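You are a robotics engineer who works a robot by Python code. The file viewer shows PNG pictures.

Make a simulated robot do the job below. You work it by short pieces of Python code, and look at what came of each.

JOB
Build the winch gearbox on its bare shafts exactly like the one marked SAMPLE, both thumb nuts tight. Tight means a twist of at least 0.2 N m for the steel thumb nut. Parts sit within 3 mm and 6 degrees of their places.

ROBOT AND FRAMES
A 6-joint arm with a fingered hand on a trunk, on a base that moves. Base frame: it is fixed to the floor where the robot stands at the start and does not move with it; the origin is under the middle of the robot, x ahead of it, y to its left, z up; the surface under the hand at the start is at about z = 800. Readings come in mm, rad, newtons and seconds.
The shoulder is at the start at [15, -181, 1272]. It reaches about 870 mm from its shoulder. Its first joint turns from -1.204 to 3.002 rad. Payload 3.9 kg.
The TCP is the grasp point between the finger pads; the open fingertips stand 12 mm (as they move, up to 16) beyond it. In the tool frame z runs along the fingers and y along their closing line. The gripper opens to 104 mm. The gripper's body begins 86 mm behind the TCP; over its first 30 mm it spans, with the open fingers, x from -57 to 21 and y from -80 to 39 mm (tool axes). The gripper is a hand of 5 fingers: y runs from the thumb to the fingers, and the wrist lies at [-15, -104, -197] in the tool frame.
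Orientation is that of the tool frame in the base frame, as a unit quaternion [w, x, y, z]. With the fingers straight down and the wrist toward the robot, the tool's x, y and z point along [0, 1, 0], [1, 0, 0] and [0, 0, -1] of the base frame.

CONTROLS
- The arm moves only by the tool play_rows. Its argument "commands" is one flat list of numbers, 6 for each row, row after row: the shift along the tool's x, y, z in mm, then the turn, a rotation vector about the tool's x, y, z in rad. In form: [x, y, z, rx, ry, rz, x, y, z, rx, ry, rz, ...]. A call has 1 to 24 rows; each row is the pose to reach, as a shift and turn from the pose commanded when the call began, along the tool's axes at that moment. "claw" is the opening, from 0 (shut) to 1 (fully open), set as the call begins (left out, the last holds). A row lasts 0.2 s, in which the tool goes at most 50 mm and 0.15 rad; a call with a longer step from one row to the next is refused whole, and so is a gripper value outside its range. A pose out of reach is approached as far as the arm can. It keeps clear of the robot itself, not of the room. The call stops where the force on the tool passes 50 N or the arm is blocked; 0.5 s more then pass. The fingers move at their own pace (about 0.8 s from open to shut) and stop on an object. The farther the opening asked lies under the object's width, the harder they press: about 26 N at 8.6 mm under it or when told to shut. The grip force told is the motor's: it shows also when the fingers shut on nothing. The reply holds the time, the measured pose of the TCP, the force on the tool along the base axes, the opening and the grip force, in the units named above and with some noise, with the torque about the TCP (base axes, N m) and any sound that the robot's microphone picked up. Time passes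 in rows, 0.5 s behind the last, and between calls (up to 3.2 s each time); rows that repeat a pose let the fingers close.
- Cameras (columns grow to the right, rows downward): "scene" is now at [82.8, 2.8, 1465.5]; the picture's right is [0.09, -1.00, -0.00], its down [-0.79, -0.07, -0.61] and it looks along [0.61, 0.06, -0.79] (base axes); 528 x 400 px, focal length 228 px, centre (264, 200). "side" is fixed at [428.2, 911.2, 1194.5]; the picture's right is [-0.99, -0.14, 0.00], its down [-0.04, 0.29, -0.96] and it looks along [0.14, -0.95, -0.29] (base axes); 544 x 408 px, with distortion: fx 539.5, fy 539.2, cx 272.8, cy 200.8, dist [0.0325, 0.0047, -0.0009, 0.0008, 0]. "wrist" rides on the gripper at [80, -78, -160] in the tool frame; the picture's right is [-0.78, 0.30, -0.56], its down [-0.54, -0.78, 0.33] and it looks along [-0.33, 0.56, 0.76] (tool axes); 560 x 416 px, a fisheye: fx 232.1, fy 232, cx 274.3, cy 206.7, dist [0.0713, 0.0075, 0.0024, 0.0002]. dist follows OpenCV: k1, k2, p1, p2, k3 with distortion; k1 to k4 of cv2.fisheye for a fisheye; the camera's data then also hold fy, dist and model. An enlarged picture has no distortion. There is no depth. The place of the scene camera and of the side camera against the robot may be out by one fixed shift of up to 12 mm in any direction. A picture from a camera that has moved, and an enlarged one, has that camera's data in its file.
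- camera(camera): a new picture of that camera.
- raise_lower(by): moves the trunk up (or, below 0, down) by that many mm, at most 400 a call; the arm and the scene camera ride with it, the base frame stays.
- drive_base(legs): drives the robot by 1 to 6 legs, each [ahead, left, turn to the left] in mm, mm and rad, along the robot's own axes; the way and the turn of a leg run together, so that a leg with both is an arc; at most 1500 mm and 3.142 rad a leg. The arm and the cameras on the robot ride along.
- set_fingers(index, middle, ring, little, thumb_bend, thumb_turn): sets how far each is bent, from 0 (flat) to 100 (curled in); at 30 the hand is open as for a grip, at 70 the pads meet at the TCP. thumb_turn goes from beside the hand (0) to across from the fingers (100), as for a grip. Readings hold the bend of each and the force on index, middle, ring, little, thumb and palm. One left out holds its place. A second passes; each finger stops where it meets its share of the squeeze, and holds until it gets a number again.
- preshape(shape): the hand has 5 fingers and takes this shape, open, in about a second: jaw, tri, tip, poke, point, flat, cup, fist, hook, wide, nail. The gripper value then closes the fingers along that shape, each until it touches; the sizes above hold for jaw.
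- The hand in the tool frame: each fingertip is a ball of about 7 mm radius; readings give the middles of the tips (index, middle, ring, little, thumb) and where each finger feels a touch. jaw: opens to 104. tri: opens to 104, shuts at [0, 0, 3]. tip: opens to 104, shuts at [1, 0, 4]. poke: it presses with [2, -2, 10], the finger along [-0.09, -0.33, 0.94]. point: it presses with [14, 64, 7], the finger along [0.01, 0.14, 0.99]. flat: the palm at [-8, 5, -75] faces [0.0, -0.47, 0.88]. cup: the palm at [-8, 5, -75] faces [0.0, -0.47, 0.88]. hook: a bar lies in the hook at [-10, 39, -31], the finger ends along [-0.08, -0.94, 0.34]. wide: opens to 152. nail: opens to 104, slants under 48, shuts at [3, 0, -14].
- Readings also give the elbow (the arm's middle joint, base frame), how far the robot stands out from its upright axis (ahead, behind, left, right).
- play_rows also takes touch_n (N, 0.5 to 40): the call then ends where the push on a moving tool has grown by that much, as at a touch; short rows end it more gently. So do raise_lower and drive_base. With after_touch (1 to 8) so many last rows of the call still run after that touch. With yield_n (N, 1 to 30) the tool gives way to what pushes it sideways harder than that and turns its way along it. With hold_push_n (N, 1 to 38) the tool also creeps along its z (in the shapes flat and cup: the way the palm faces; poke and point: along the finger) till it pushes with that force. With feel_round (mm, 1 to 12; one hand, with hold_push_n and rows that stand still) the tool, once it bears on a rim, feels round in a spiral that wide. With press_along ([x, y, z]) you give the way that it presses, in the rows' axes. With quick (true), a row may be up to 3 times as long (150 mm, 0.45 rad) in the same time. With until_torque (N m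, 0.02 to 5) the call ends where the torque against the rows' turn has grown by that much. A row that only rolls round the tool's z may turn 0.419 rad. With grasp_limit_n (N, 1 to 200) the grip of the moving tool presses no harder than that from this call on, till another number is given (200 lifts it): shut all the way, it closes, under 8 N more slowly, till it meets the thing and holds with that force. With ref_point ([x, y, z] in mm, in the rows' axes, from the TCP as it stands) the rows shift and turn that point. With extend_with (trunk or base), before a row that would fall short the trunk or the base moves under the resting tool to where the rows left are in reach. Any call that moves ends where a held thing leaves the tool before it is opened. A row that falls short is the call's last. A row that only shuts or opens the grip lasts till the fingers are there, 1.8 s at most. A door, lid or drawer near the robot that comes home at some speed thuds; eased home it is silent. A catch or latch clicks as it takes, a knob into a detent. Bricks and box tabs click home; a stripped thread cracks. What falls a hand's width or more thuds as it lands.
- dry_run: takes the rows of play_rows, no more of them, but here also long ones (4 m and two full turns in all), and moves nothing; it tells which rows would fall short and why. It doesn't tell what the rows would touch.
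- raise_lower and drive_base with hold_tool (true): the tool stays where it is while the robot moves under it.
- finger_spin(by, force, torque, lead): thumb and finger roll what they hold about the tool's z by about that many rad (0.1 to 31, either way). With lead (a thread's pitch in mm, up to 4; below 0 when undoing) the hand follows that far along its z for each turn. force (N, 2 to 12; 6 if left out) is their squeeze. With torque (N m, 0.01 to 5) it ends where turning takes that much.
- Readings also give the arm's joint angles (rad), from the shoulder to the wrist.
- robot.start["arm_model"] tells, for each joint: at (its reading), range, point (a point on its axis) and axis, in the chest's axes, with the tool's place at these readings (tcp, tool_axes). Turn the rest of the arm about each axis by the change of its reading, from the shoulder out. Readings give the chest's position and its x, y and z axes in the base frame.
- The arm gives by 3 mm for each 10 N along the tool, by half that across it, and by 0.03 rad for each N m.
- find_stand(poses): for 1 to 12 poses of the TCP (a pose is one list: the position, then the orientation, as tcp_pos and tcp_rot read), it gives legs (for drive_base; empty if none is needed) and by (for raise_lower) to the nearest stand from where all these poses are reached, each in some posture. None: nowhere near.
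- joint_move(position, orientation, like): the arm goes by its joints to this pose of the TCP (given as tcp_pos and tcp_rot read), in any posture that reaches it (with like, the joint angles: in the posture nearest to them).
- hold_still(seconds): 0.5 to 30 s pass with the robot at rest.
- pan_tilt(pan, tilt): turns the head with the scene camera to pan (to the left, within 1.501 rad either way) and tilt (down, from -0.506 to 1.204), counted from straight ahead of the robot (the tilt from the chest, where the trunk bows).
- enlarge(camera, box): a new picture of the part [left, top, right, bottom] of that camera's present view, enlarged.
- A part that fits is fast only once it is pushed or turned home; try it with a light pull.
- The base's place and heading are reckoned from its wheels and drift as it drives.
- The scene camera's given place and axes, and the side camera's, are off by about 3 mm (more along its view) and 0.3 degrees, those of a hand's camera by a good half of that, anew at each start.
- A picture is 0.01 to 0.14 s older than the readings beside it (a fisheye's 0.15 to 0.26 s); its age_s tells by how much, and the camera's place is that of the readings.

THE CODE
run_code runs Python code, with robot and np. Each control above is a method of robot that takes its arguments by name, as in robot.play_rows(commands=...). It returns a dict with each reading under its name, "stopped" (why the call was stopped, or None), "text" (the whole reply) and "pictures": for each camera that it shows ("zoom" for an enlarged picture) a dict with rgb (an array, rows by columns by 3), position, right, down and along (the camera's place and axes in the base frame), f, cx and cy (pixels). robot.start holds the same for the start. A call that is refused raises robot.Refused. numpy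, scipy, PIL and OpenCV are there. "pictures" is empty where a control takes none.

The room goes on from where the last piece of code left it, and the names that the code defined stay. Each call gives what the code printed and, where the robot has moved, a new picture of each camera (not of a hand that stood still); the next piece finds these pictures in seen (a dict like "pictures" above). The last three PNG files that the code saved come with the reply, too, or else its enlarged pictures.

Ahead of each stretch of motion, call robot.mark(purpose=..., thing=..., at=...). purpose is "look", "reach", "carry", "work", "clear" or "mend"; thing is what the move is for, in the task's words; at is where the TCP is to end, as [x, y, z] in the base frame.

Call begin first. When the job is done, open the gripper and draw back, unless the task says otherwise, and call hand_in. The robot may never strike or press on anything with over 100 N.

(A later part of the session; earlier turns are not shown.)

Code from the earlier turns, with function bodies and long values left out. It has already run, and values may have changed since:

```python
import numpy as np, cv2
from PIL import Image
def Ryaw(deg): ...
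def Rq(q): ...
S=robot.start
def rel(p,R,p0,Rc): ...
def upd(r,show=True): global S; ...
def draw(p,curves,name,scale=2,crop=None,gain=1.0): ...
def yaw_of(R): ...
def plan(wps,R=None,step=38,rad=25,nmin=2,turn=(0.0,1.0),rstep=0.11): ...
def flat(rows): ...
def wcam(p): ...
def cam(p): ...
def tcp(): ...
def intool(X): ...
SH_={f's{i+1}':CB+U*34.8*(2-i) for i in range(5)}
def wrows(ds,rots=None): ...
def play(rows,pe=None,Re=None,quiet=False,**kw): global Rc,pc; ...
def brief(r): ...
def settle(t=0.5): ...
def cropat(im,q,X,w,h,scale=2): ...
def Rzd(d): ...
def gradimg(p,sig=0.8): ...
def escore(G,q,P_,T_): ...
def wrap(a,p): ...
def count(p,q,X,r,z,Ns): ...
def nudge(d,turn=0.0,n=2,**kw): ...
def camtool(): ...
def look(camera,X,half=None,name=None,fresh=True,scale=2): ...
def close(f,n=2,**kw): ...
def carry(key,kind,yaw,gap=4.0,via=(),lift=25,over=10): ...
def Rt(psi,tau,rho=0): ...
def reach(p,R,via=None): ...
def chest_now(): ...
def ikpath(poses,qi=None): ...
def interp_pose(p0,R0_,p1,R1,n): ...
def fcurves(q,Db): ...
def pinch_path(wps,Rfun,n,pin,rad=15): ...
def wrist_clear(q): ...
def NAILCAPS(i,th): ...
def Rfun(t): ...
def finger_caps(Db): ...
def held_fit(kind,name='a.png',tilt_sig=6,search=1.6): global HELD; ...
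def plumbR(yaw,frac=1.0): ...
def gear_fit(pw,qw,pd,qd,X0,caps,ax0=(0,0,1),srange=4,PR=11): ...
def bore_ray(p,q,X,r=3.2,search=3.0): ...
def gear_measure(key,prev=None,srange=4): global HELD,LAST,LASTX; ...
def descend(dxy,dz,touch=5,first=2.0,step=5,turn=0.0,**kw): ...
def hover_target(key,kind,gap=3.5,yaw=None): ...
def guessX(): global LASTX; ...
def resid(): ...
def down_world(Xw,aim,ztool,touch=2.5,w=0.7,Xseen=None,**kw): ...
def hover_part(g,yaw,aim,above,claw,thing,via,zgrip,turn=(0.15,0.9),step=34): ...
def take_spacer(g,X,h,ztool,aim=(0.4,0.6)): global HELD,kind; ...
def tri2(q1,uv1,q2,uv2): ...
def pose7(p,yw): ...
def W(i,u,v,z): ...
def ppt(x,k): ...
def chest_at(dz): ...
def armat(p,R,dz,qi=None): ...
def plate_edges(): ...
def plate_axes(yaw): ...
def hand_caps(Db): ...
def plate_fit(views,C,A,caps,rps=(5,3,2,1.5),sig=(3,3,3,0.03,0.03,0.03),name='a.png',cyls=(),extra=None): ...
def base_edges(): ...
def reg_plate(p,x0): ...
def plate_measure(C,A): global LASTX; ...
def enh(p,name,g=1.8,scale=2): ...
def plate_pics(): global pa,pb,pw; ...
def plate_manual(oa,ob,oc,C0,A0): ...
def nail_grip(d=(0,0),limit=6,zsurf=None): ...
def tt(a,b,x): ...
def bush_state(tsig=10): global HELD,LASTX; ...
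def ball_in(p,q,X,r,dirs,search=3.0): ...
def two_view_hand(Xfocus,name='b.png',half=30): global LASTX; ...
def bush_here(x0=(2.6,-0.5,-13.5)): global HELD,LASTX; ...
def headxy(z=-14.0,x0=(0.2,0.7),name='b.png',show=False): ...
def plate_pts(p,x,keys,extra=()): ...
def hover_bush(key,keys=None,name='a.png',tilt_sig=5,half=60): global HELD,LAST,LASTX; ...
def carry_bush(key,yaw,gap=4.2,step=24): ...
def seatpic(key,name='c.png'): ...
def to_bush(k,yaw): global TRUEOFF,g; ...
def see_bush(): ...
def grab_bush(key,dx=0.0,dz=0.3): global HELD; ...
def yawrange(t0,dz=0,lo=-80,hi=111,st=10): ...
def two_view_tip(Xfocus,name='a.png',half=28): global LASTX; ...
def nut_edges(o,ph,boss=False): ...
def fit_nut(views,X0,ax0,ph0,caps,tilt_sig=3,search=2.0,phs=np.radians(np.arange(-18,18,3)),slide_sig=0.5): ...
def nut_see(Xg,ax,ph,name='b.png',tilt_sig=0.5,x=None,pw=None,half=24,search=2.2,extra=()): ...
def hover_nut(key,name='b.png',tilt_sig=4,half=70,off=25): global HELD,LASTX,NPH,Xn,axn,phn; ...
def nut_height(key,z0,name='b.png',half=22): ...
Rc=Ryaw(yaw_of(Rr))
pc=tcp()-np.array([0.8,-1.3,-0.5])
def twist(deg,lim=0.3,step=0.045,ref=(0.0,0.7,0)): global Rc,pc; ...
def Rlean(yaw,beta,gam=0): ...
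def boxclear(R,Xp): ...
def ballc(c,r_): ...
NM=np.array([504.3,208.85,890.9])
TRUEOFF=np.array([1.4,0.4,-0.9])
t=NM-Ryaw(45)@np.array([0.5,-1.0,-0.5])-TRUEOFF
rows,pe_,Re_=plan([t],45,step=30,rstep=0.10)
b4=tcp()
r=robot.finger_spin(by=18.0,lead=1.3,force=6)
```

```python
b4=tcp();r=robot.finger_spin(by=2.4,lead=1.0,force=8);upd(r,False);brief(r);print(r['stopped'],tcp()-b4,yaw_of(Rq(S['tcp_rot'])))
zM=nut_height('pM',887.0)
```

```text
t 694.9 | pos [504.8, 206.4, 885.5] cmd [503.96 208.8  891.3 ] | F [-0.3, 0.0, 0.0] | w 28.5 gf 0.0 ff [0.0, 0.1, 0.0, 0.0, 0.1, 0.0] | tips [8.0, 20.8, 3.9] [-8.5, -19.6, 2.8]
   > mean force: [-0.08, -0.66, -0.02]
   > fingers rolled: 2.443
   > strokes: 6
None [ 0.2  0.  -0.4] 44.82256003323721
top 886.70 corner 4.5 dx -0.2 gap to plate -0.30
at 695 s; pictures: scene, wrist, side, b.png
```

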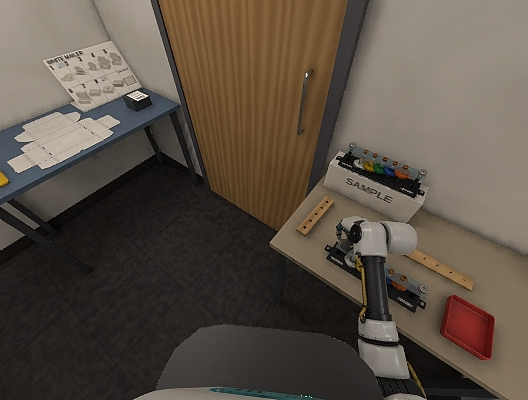

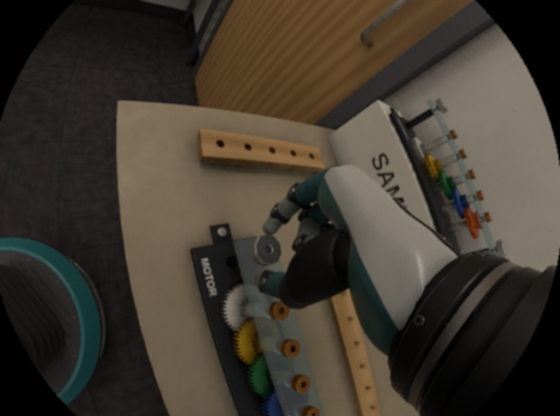

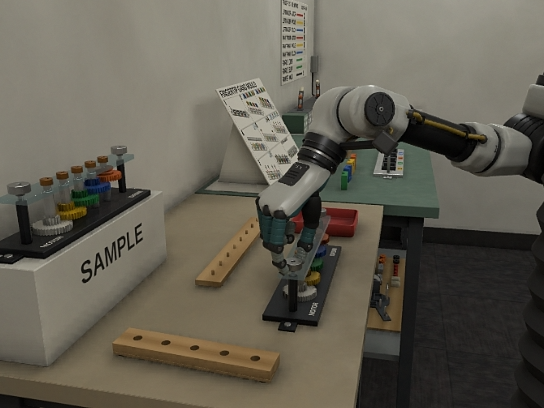

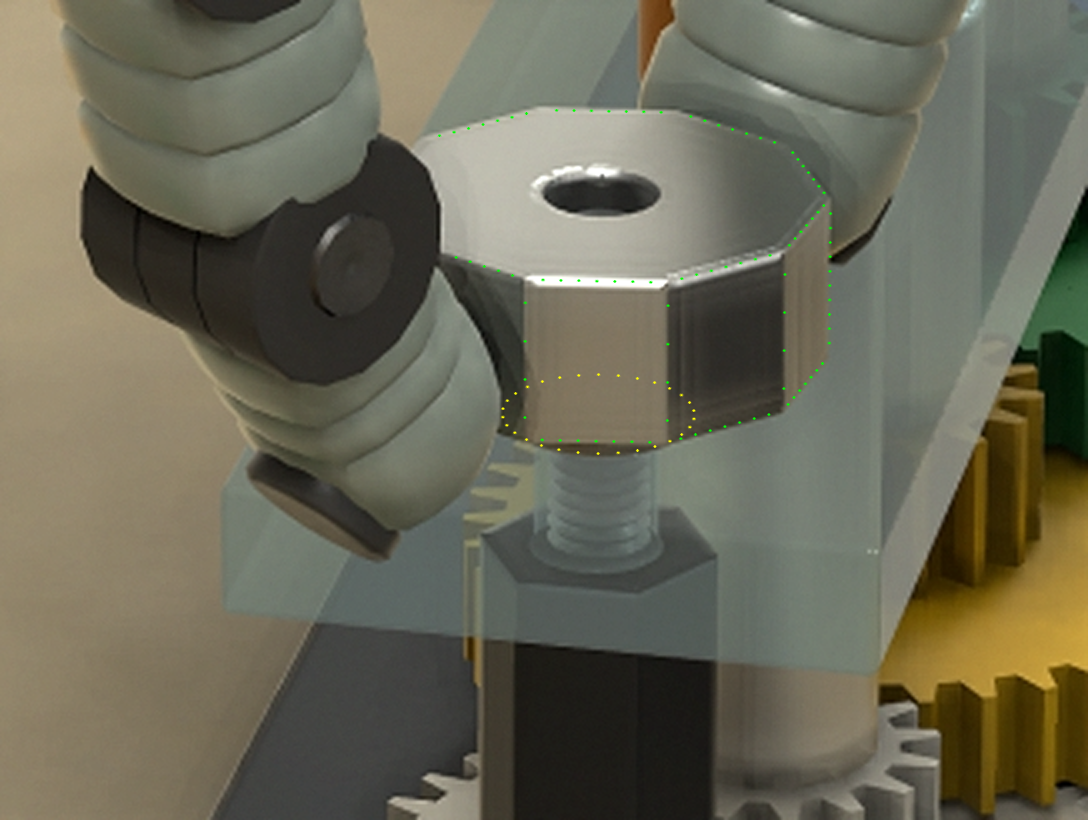

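```python
pc=np.array([pc[0],pc[1],887.2])
r=robot.preshape(shape='tri');upd(r,False);brief(r)
NM=np.array([504.25,209.0,886.75]);TRUEOFF=np.array([1.1,-0.4,-0.6])
t=NM-Ryaw(94.5)@np.array([0.3,0.9,-0.5])-TRUEOFF;print(t,pc)
rows,pe_,Re_=plan([t],94.5,step=30,rstep=0.11);dd=robot.dry_run(commands=flat([[0]*6]*3+rows+[rel(t,Ryaw(30),pc,Rc)]))['text'].split('\n')[0];print(len(rows),dd)
if 'every row' in dd:
    r=play([[0,0,0,0,0,0]]*2+rows,claw=0.33);settle();guessX()
    HELD=(np.array([0.3,0.9,-0.5]),np.array([0,0,-1.]));NPH=np.radians(4.5-94.5);off=hover_nut('pM',tilt_sig=0.5)
```

```text
t 695.9 | pos [505.0, 206.5, 885.5] cmd [503.96 208.8  887.2 ] | F [0.2, -0.4, 0.6] | w 95.2 gf 0.0 ff [0.0, 0.1, 0.0, 0.1, 0.0, 0.1] | tips [7.6, 58.3, 2.7] [0.0, -56.5, 2.9]
[503.52 208.53 886.85] [503.96 208.8  887.2 ]
10 every row is in reach
t 699.9 | pos [503.5, 207.3, 884.0] cmd [503.52 208.53 886.85] | F [-0.3, -0.7, 0.8] | w 33.8 gf 0.0 ff [0.0, 0.1, 0.0, 0.0, 1.8, 0.0] | tips [9.2, 24.9, 3.5] [1.1, -25.5, 2.9]
   > touch: [-, -, -, -, [3.9, -27.8, 12.2]]
reg [-0.8  -0.7  -2.93] true-cmd [ 1.08 -0.42 -0.42] inl 0.73/56
nut [504.34 209.05 886.68] slide [0.09 0.11 0.1 ] tilt [0.65 0.12] corner 6.5 in tool [ 0.1   1.07 -0.35] inl ['0.42/130', '0.80/5']
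bottom off post [ -0.22   0.3  -12.42] top off [-0.06  0.33  1.58]
at 700 s; pictures: scene, wrist, side, a.png, b.png
```

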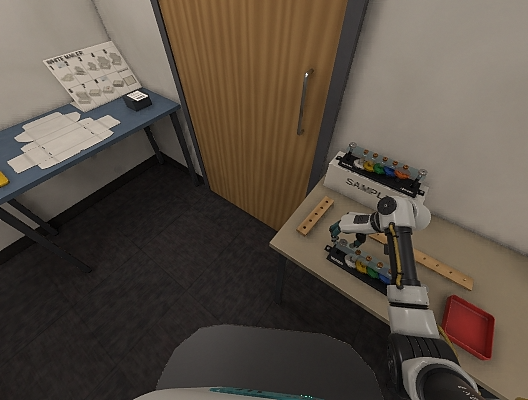

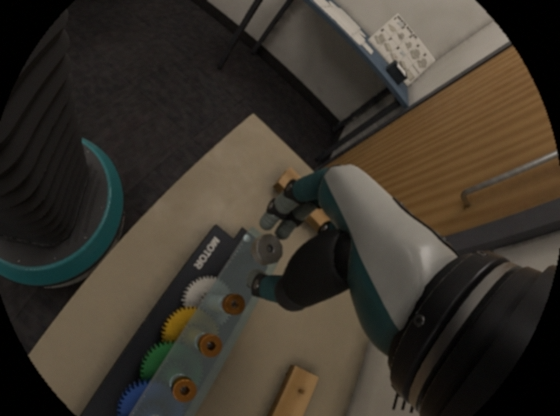

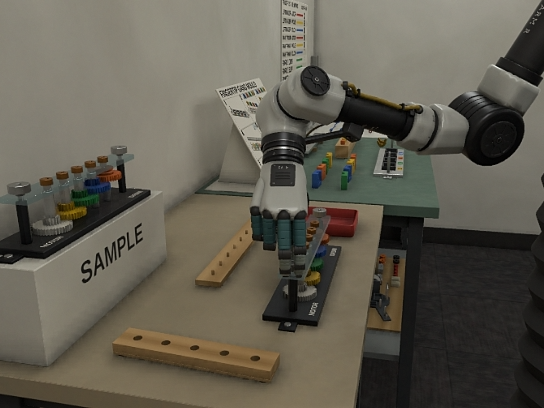

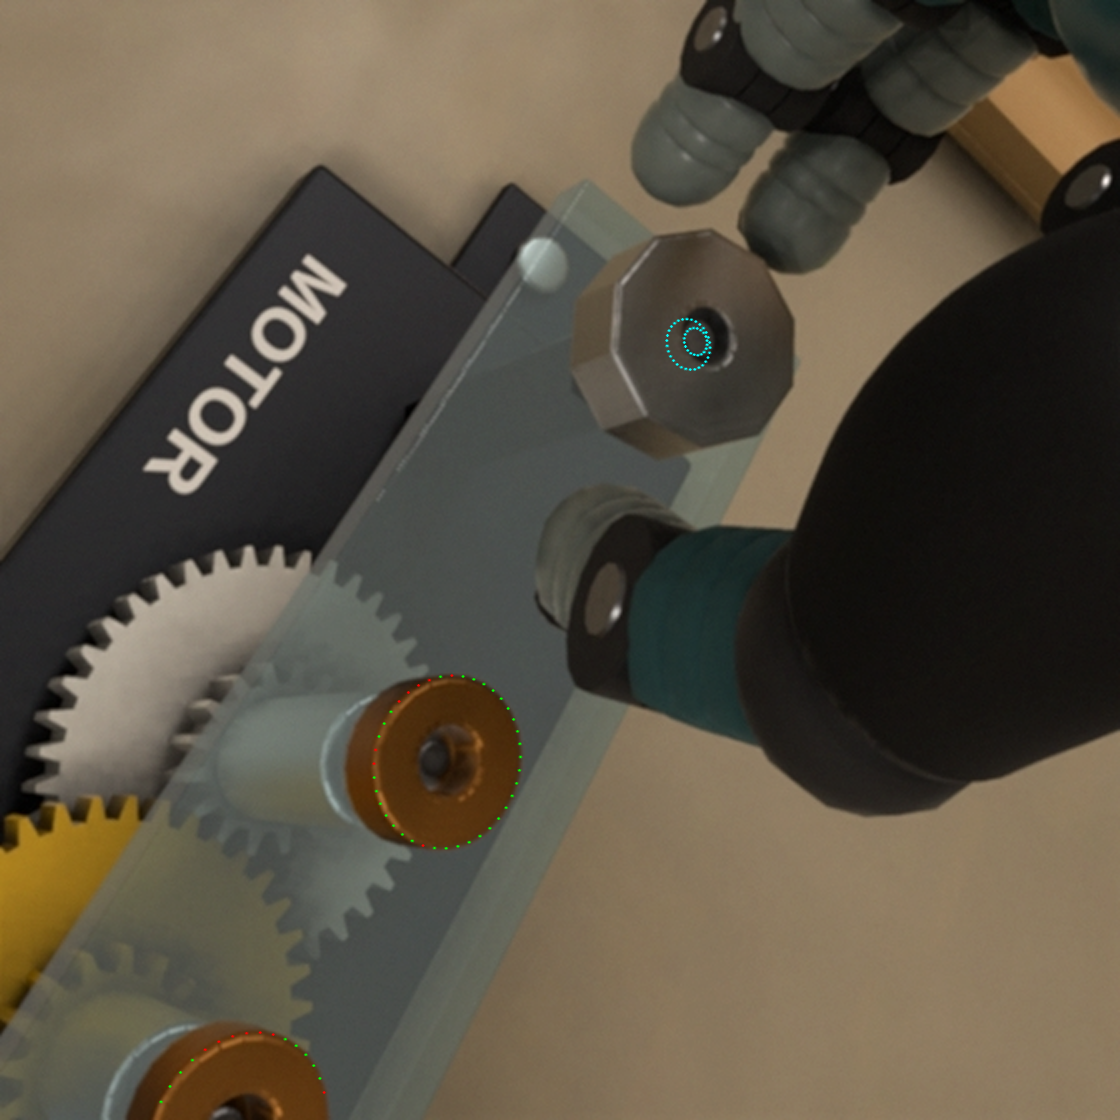

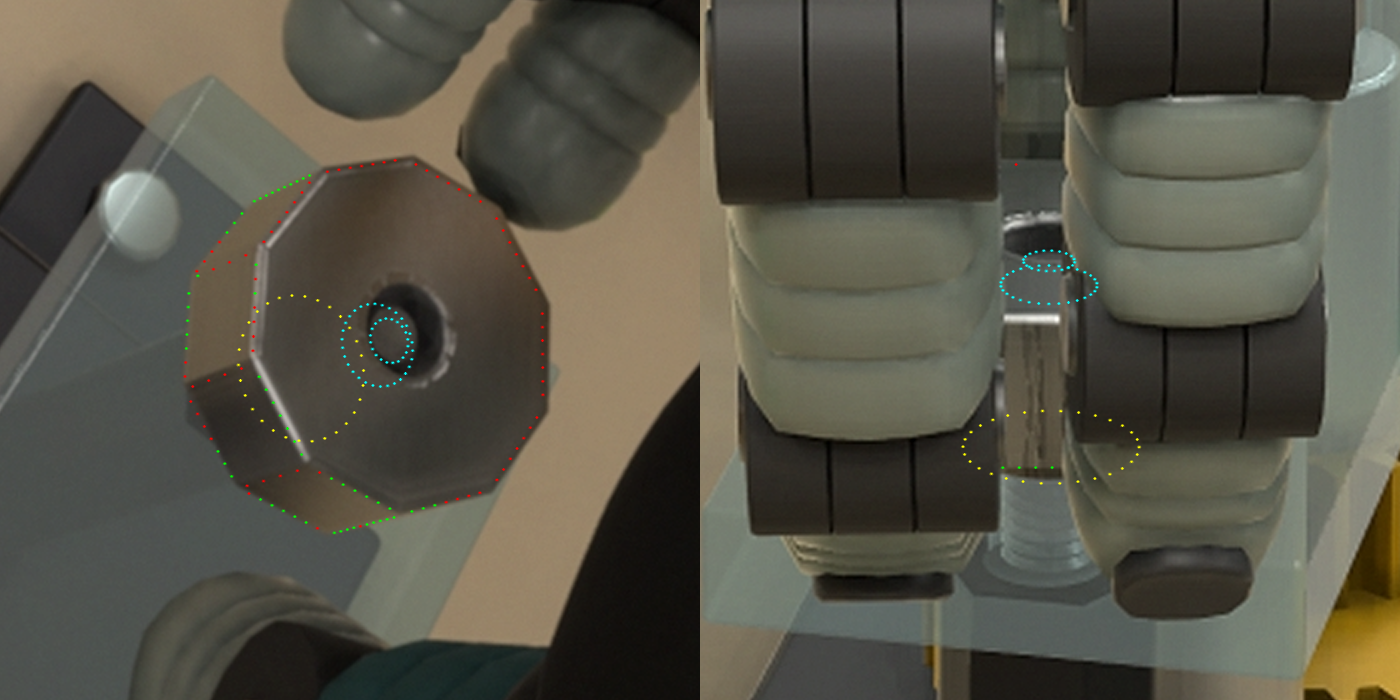

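```python
r=play([[0,0,0.6,0,0,0]]*3,claw=0,grasp_limit_n=20);settle();print(S['finger forces'],S['touch'],S['mean force'],S['wrist_torque'],S['fingertips'],S['gripper_force'])
def nut_angle(ph,top=(0.3,0.8,-1.5),name='b.png'):
    """corner angle of the gripped nut from the hand camera alone"""
    R=Rq(S['tcp_rot']);Xg=tcp()+R@np.array(top);pw=look('wrist',Xg-[0,0,4]);qw=cam(pw)
    X,ax,ph,slide,pts=fit_nut([(pw,qw)],Xg,np.array([0,0,1.]),ph,finger_caps(np.zeros(3)),tilt_sig=0.3,search=2.5,slide_sig=0.01)
    P_,m=pts[0];Image.fromarray(cropat(draw(qw,[(P_[m],(0,255,0)),(P_[~m],(255,0,0))],None,gain=1.5),qw,X,800,800)).save(name)
    print('corner %.1f'%(np.degrees(ph)%36),'in tool',intool(X),'inl %.2f'%m.mean());return ph
phn=nut_angle(np.radians(5.5))
```

```text
t 702.4 | pos [505.7, 207.3, 884.9] cmd [503.52 208.53 886.25] | F [2.2, 0.9, 1.8] | w 16.0 gf 19.6 ff [11.0, 9.0, 0.1, 0.0, 17.2, 0.1] | tips [8.9, 17.0, 3.6] [-0.6, -15.7, 3.0]
   > mean force: [1.69, 1.29, 0.96]
   > touch: [[7.6, 11.5, 3.4], [-6.5, 12.1, 4.3], -, -, [1.1, -12.0, 3.1]]
[11.4, 9.5, 0.1, 0.0, 17.7, 0.1] [[8.5, 12.0, 4.7], [-5.8, 12.8, 4.5], None, None, [1.1, -11.0, 3.3]] [2.28, 1.67, 1.45] [0.05, 0.03, -0.03] [[8.9, 17.0, 3.6], [-10.4, 13.9, 3.2], [-24.7, -6.0, -63.6], [-36.9, -6.6, -70.5], [-0.6, -15.7, 3.0]] 20.1
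corner 5.0 in tool [ 2.21 -0.34 -2.85] inl 0.75
at 703 s; pictures: scene, wrist, side, b.png
```

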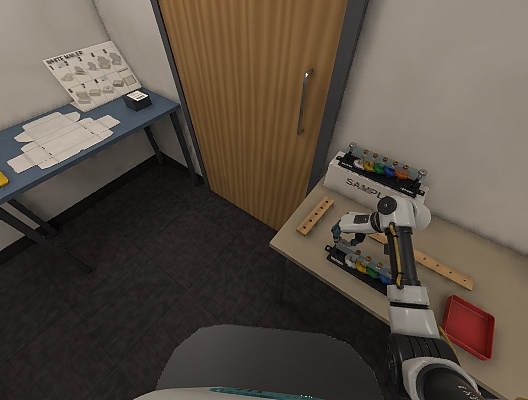

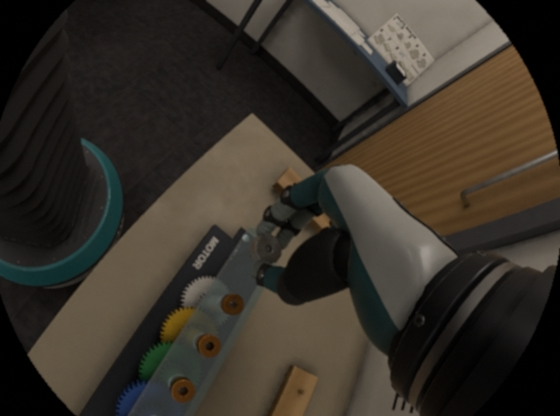

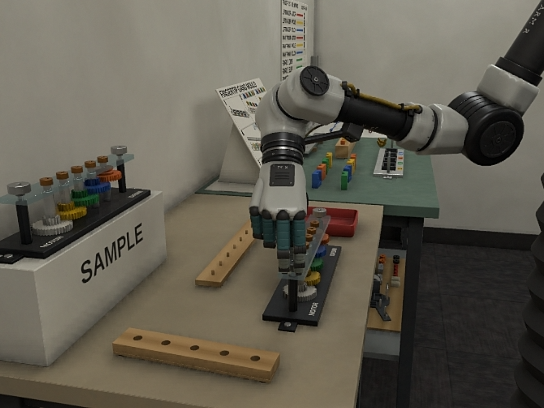

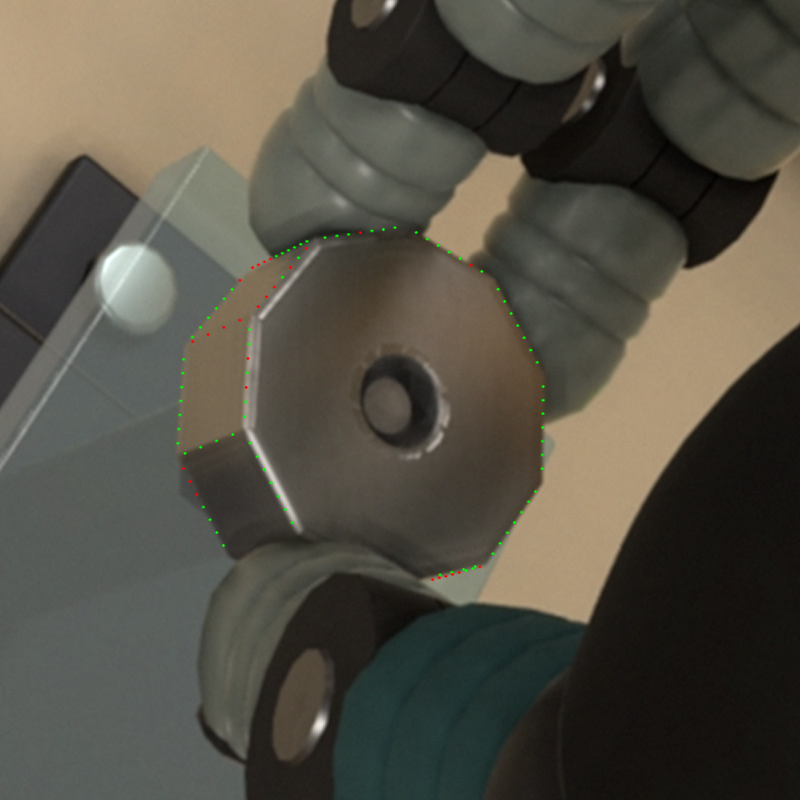

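```python
r=twist(36,lim=0.3,step=0.05,ref=(0.5,0.7,0));print(S['touch'])
phn=nut_angle(phn-np.radians(15))
```

```text
t 707.5 | pos [503.5, 208.9, 884.4] cmd [503.52 208.53 886.25] | F [-1.7, 2.4, 1.3] | w 16.0 gf 19.4 ff [15.9, 13.2, 0.1, 0.0, 19.9, 0.1] | tips [9.6, 14.5, 3.1] [-0.6, -15.7, 3.0]
   > touch: [[7.2, 10.7, 2.5], [-7.5, 12.2, 4.6], -, -, [-0.8, -12.4, 3.7]]
torque [0.03, -0.02, 0.31]
yaw 58.4 torque [0.0, -0.06, 0.06] F [-2.69, 5.06, 0.11] ff [9.5, 12.7, 0.0, 0.0, 12.1, 0.0] gf 19.9 tips [9.2, 10.6, 3.2] [-8.2, 15.0, 2.7] [14.0, -6.0, -1.5]
[[5.3, 8.4, 3.2], [-6.8, 10.5, 3.6], None, None, [10.4, -3.6, -1.4]]
corner 2.1 in tool [ 0.31  0.39 -1.26] inl 0.67
at 708 s; pictures: scene, wrist, side, b.png
```

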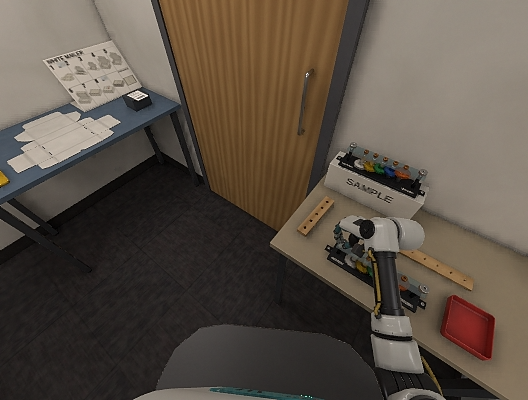

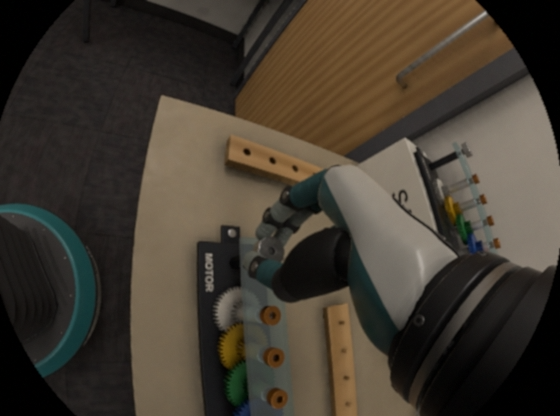

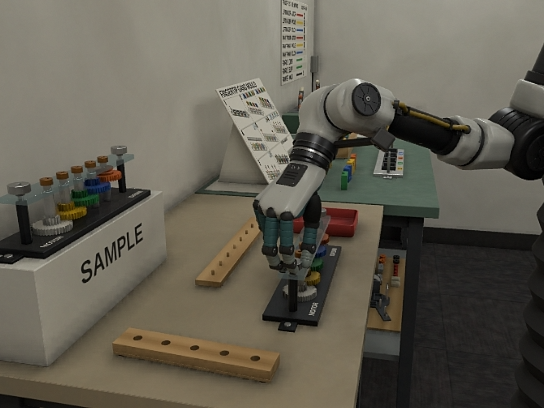

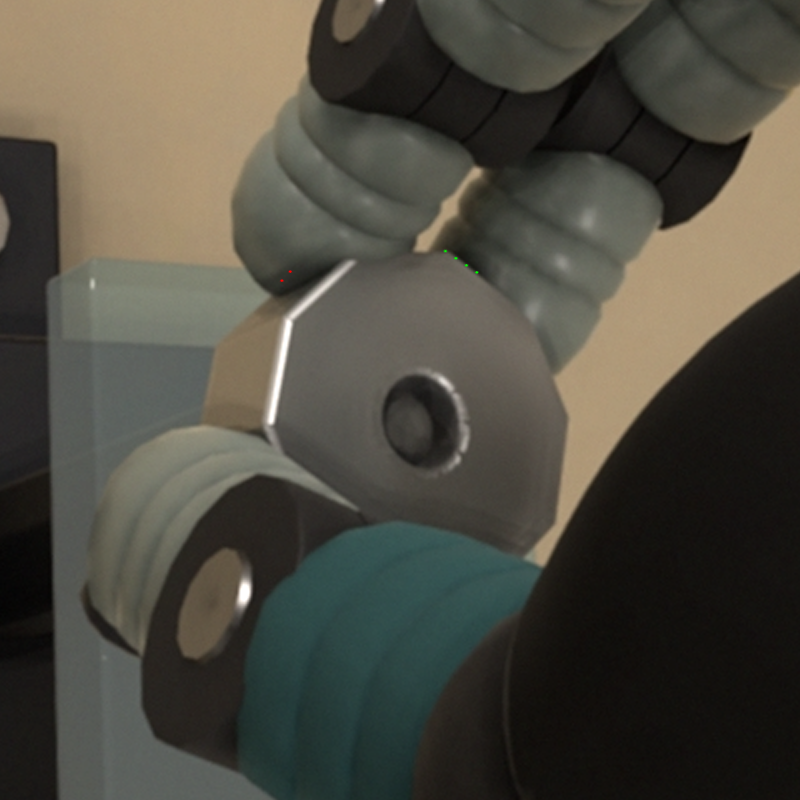

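```python
r=play([[0,0,-0.6,0,0,0]]*3,claw=0.34);settle();guessX();print(S['finger forces'],S['fingertips'])
HELD=(np.array([0.3,0.9,-1.0]),np.array([0,0,-1.]));NPH=np.radians(1.5-yaw_of(Rc));off=hover_nut('pM',tilt_sig=0.5)
zM=nut_height('pM',887.0,name='c.png')
```

```text
t 710.2 | pos [504.7, 205.6, 884.5] cmd [503.03 208.33 886.85] | F [-0.8, -0.1, 0.3] | w 33.9 gf 0.1 ff [0.0, 0.8, 0.0, 0.1, 0.0, 0.1] | tips [7.9, 25.2, 4.8] [0.0, -25.1, 3.0]
   > mean force: [-0.26, 0.19, 0.46]
   > touch: [-, [-10.2, 23.3, 11.3], -, -, -]
[0.0, 0.0, 0.1, 0.1, 0.5, 0.1] [[7.9, 25.2, 4.8], [-8.5, 25.1, 3.3], [-25.2, -7.2, -54.9], [-38.3, -8.2, -61.6], [0.0, -25.1, 3.0]]
reg [ 0.2  -2.04 -2.15] true-cmd [ 1.38 -0.59 -0.3 ] inl 0.85/33
nut [504.16 209.08 886.88] slide [0.54 0.12 0.38] tilt [-0.31  0.82] corner 3.6 in tool [ 0.52  1.39 -0.72] inl ['0.50/141', '0.64/87']
bottom off post [ -0.16   0.15 -12.21] top off [-0.23  0.35  1.78]
top 886.80 corner 3.0 dx -0.2 gap to plate -0.20
at 711 s; pictures: scene, wrist, side, a.png, b.png, c.png
```

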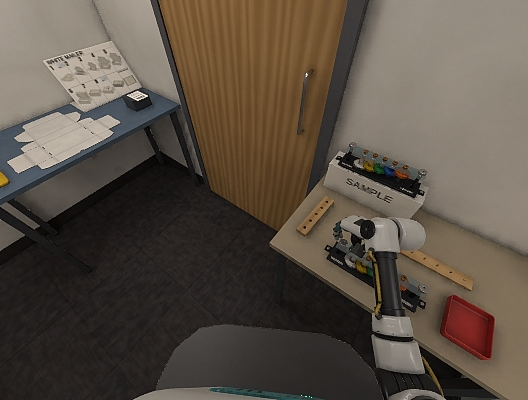

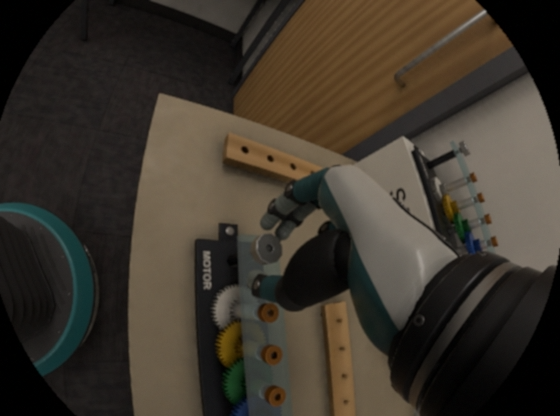

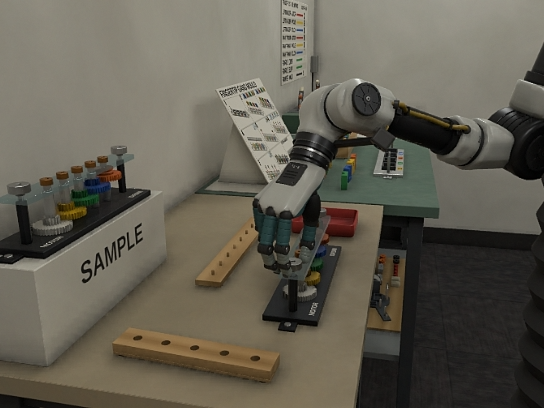

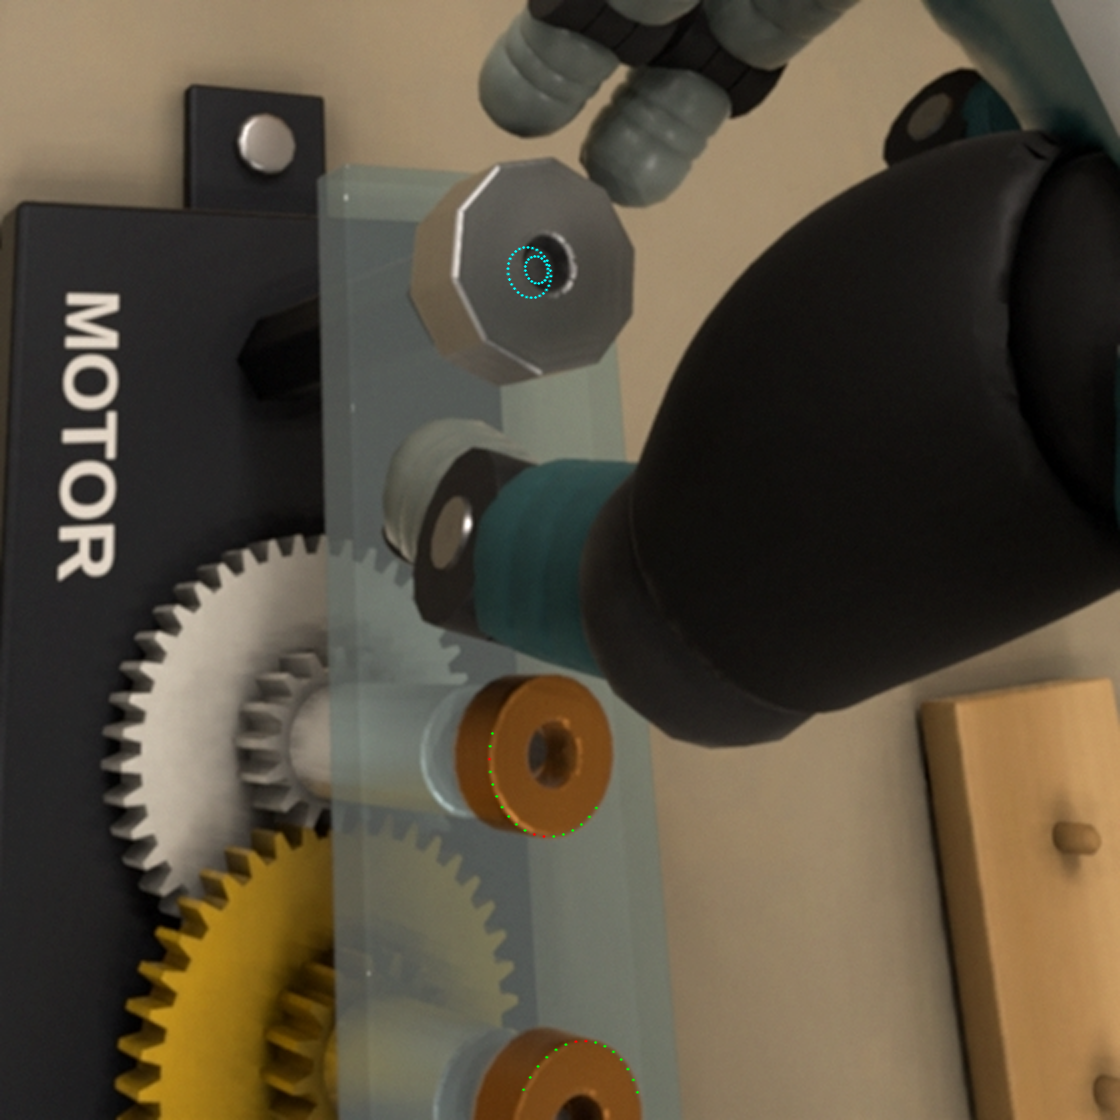

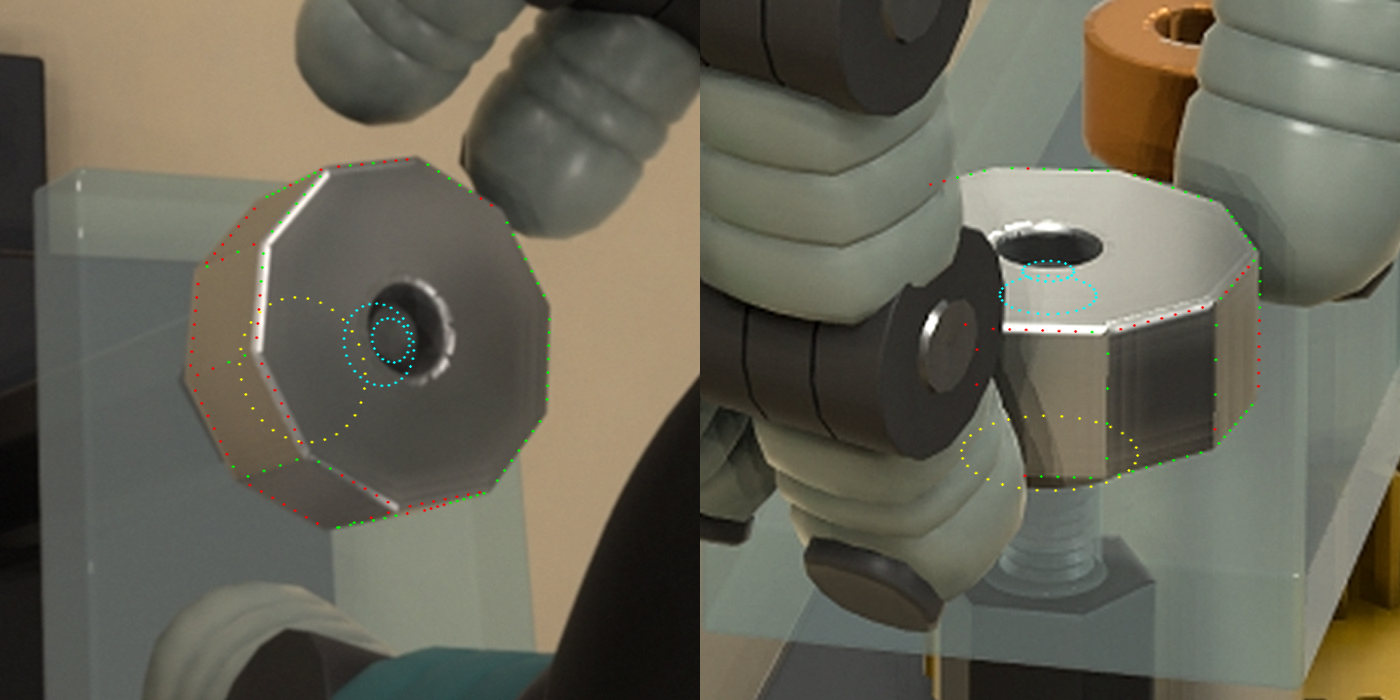

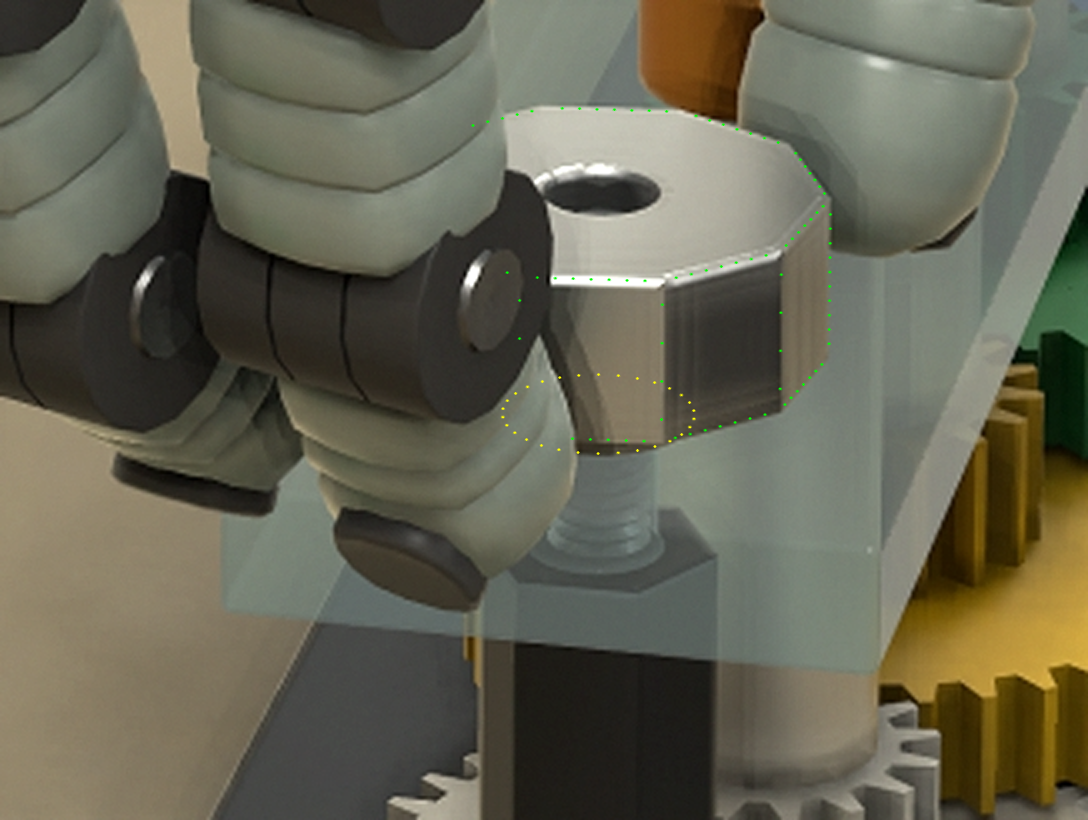

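```python
print(robot.dry_run(commands=flat([[0,0,0,0,0,np.radians(31)]]))['text'].split('\n')[0])
r=play([[-0.7,0.3,0,0,0,0]]*3,claw=0,grasp_limit_n=23);settle();print(S['finger forces'],S['touch'],S['mean force'],S['wrist_torque'],S['gripper_force'])
phn=nut_angle(np.radians(3.5),name='a.png')
if abs(S['mean force'][2])<5 and min(S['finger forces'][0],S['finger forces'][1])>4:
    r=twist(20,lim=0.3,step=0.05,ref=(0.5,0.7,0));print(S['touch'])
    phn=nut_angle(phn)
```

```text
every row is in reach
t 712.3 | pos [506.0, 206.0, 885.0] cmd [503.78 208.22 886.85] | F [1.1, -1.4, 0.4] | w 17.5 gf 16.3 ff [13.3, 5.6, 0.1, 0.0, 18.7, 0.0] | tips [9.3, 16.4, 4.9] [-1.4, -16.5, 2.0]
   > mean force: [-0.27, -0.66, 0.76]
   > touch: [[8.5, 11.6, 4.9], [-5.6, 13.2, 2.3], -, -, [0.7, -10.8, 2.8]]
[13.2, 6.2, 0.1, 0.0, 18.4, 0.0] [[8.6, 12.4, 4.8], [-5.0, 11.8, 2.1], None, None, [0.7, -11.1, 3.1]] [0.28, -1.52, 0.45] [0.03, 0.01, 0.01] 15.8
corner 5.8 in tool [ 2.59 -0.07 -2.85] inl 0.79
t 714.6 | pos [505.0, 206.6, 884.6] cmd [503.78 208.22 886.85] | F [-1.7, -1.2, 0.0] | w 17.0 gf 23.4 ff [17.8, 7.7, 0.0, 0.0, 21.1, 0.1] | tips [9.3, 16.4, 4.9] [-1.9, -15.4, 1.9]
   > touch: [[7.0, 13.6, 6.9], [-5.8, 11.6, 2.4], -, -, [0.0, -11.3, 1.5]]
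torque [0.08, -0.05, 0.16]
yaw 38.6 torque [0.08, 0.0, 0.18] F [-0.91, -0.29, 0.29] ff [18.0, 7.8, 0.0, 0.0, 21.3, 0.0] gf 23.1 tips [9.3, 16.4, 4.9] [-8.9, 15.1, 2.4] [-1.9, -15.4, 1.9]
[[7.0, 14.2, 7.5], [-6.1, 11.4, 2.0], None, None, [-0.4, -11.4, 1.8]]
corner 28.8 in tool [ 2.3   0.03 -3.29] inl 0.82
at 715 s; pictures: scene, wrist, side, a.png, b.png
```

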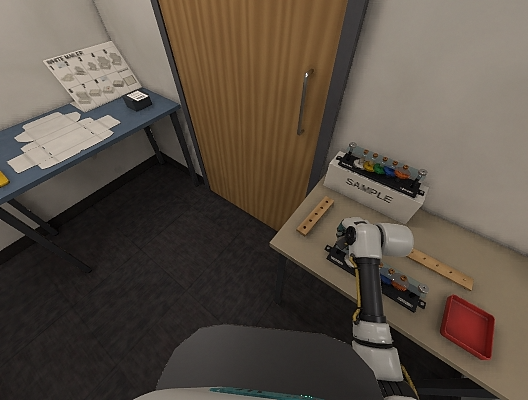

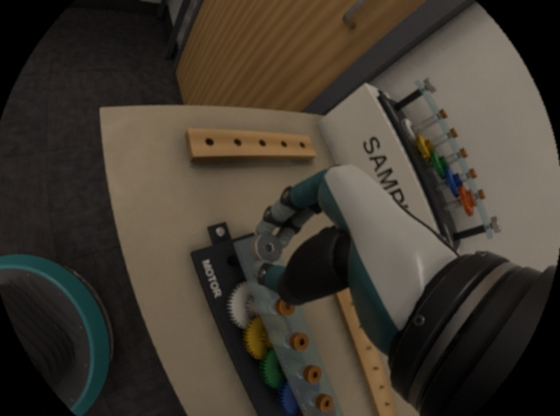

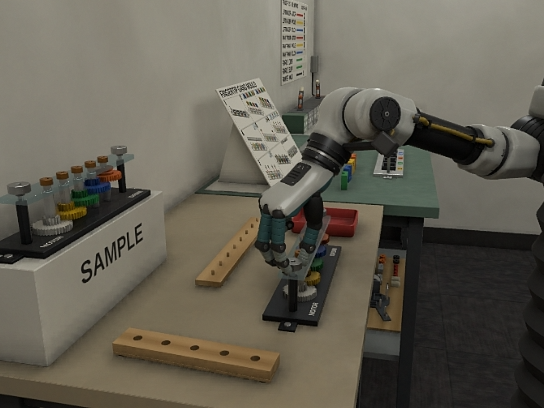

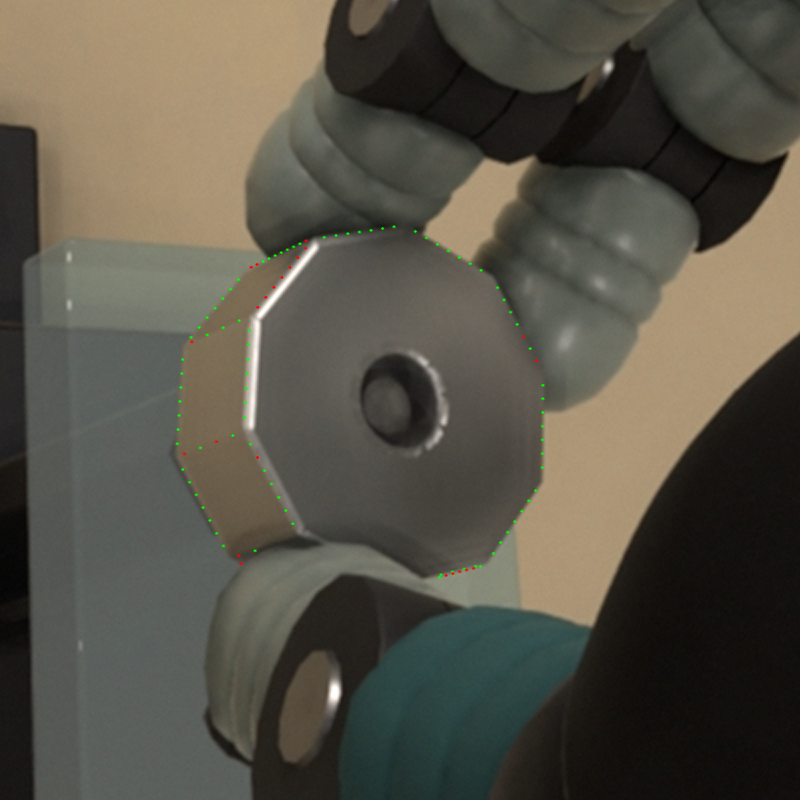

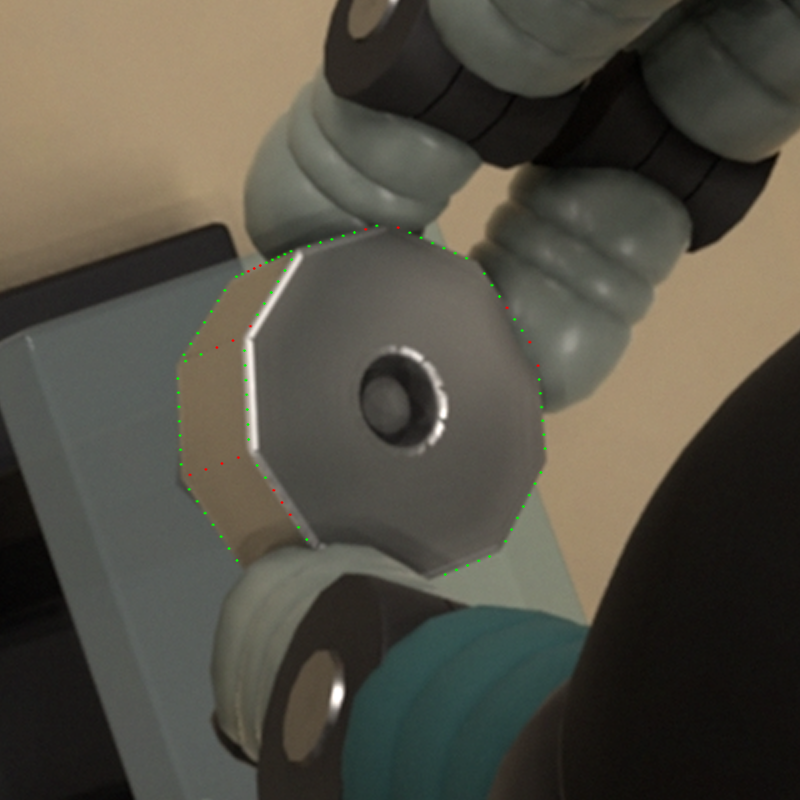

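```python
import inspect
print(pc, yaw_of(Rc))
print(S['text'])
```

```text
[503.48 208.25 886.85] 38.50000000000001
clock: 715.1
tcp_pos: [505.0, 206.6, 884.6]
tcp_rot: [-0.008, 0.434, 0.901, -0.001]
force: [-1.0, -0.3, -0.1]
mean force: [-0.91, -0.29, 0.29]
wrist_torque: [0.08, 0.0, 0.18]
width: 16.3
gripper_force: 23.1
shape: tri
bend: [62.0, 65.0, 100.0, 100.0, 63.0, 100.0]
finger forces: [18.0, 7.8, 0.0, 0.0, 21.3, 0.0]
fingertips: [[9.3, 16.4, 4.9], [-8.9, 15.1, 2.4], [-25.6, -3.4, -65.0], [-37.2, -5.1, -71.1], [-1.9, -15.4, 1.9]]
touch: [[7.0, 14.2, 7.5], [-6.1, 11.4, 2.0], -, -, [-0.4, -11.4, 1.8]]
joint angles: [0.056, 0.045, 0.0, 1.841, 0.185, -1.274, -0.204]
elbow: [136.8, 54.1, 1025.3]
trunk travel left (down, up): [-455.0, 3.0]
robot x, y, heading: [-1.1, 200.9, 0.45]
stands out: [514.0, 309.0, 285.0, 297.0]
chest position: [-25.6, 188.4, 1351.2]
chest axes: [[0.8998, 0.4362, -0.0003], [-0.4362, 0.8998, 0.0022], [0.0013, -0.0018, 1.0]]
head pan, tilt: [0.089, 0.89]
at 715 s; pictures: none, as the robot has not moved
```

```python
print(np.degrees(phn)%36)
phn=nut_angle(phn,name='a.png')
z,c=nut_height('pM',887,'b.png')
pw=look('wrist',tcp()+np.array([0,0,-6.]),half=60)
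Image.fromarray(pw['rgb']).save('c.png')
```

```text
28.771638846337524
corner 28.9 in tool [ 2.29  0.03 -3.29] inl 0.78
top 886.80 corner 28.5 dx -0.2 gap to plate -0.20
at 715 s; pictures: a.png, b.png, c.png
```

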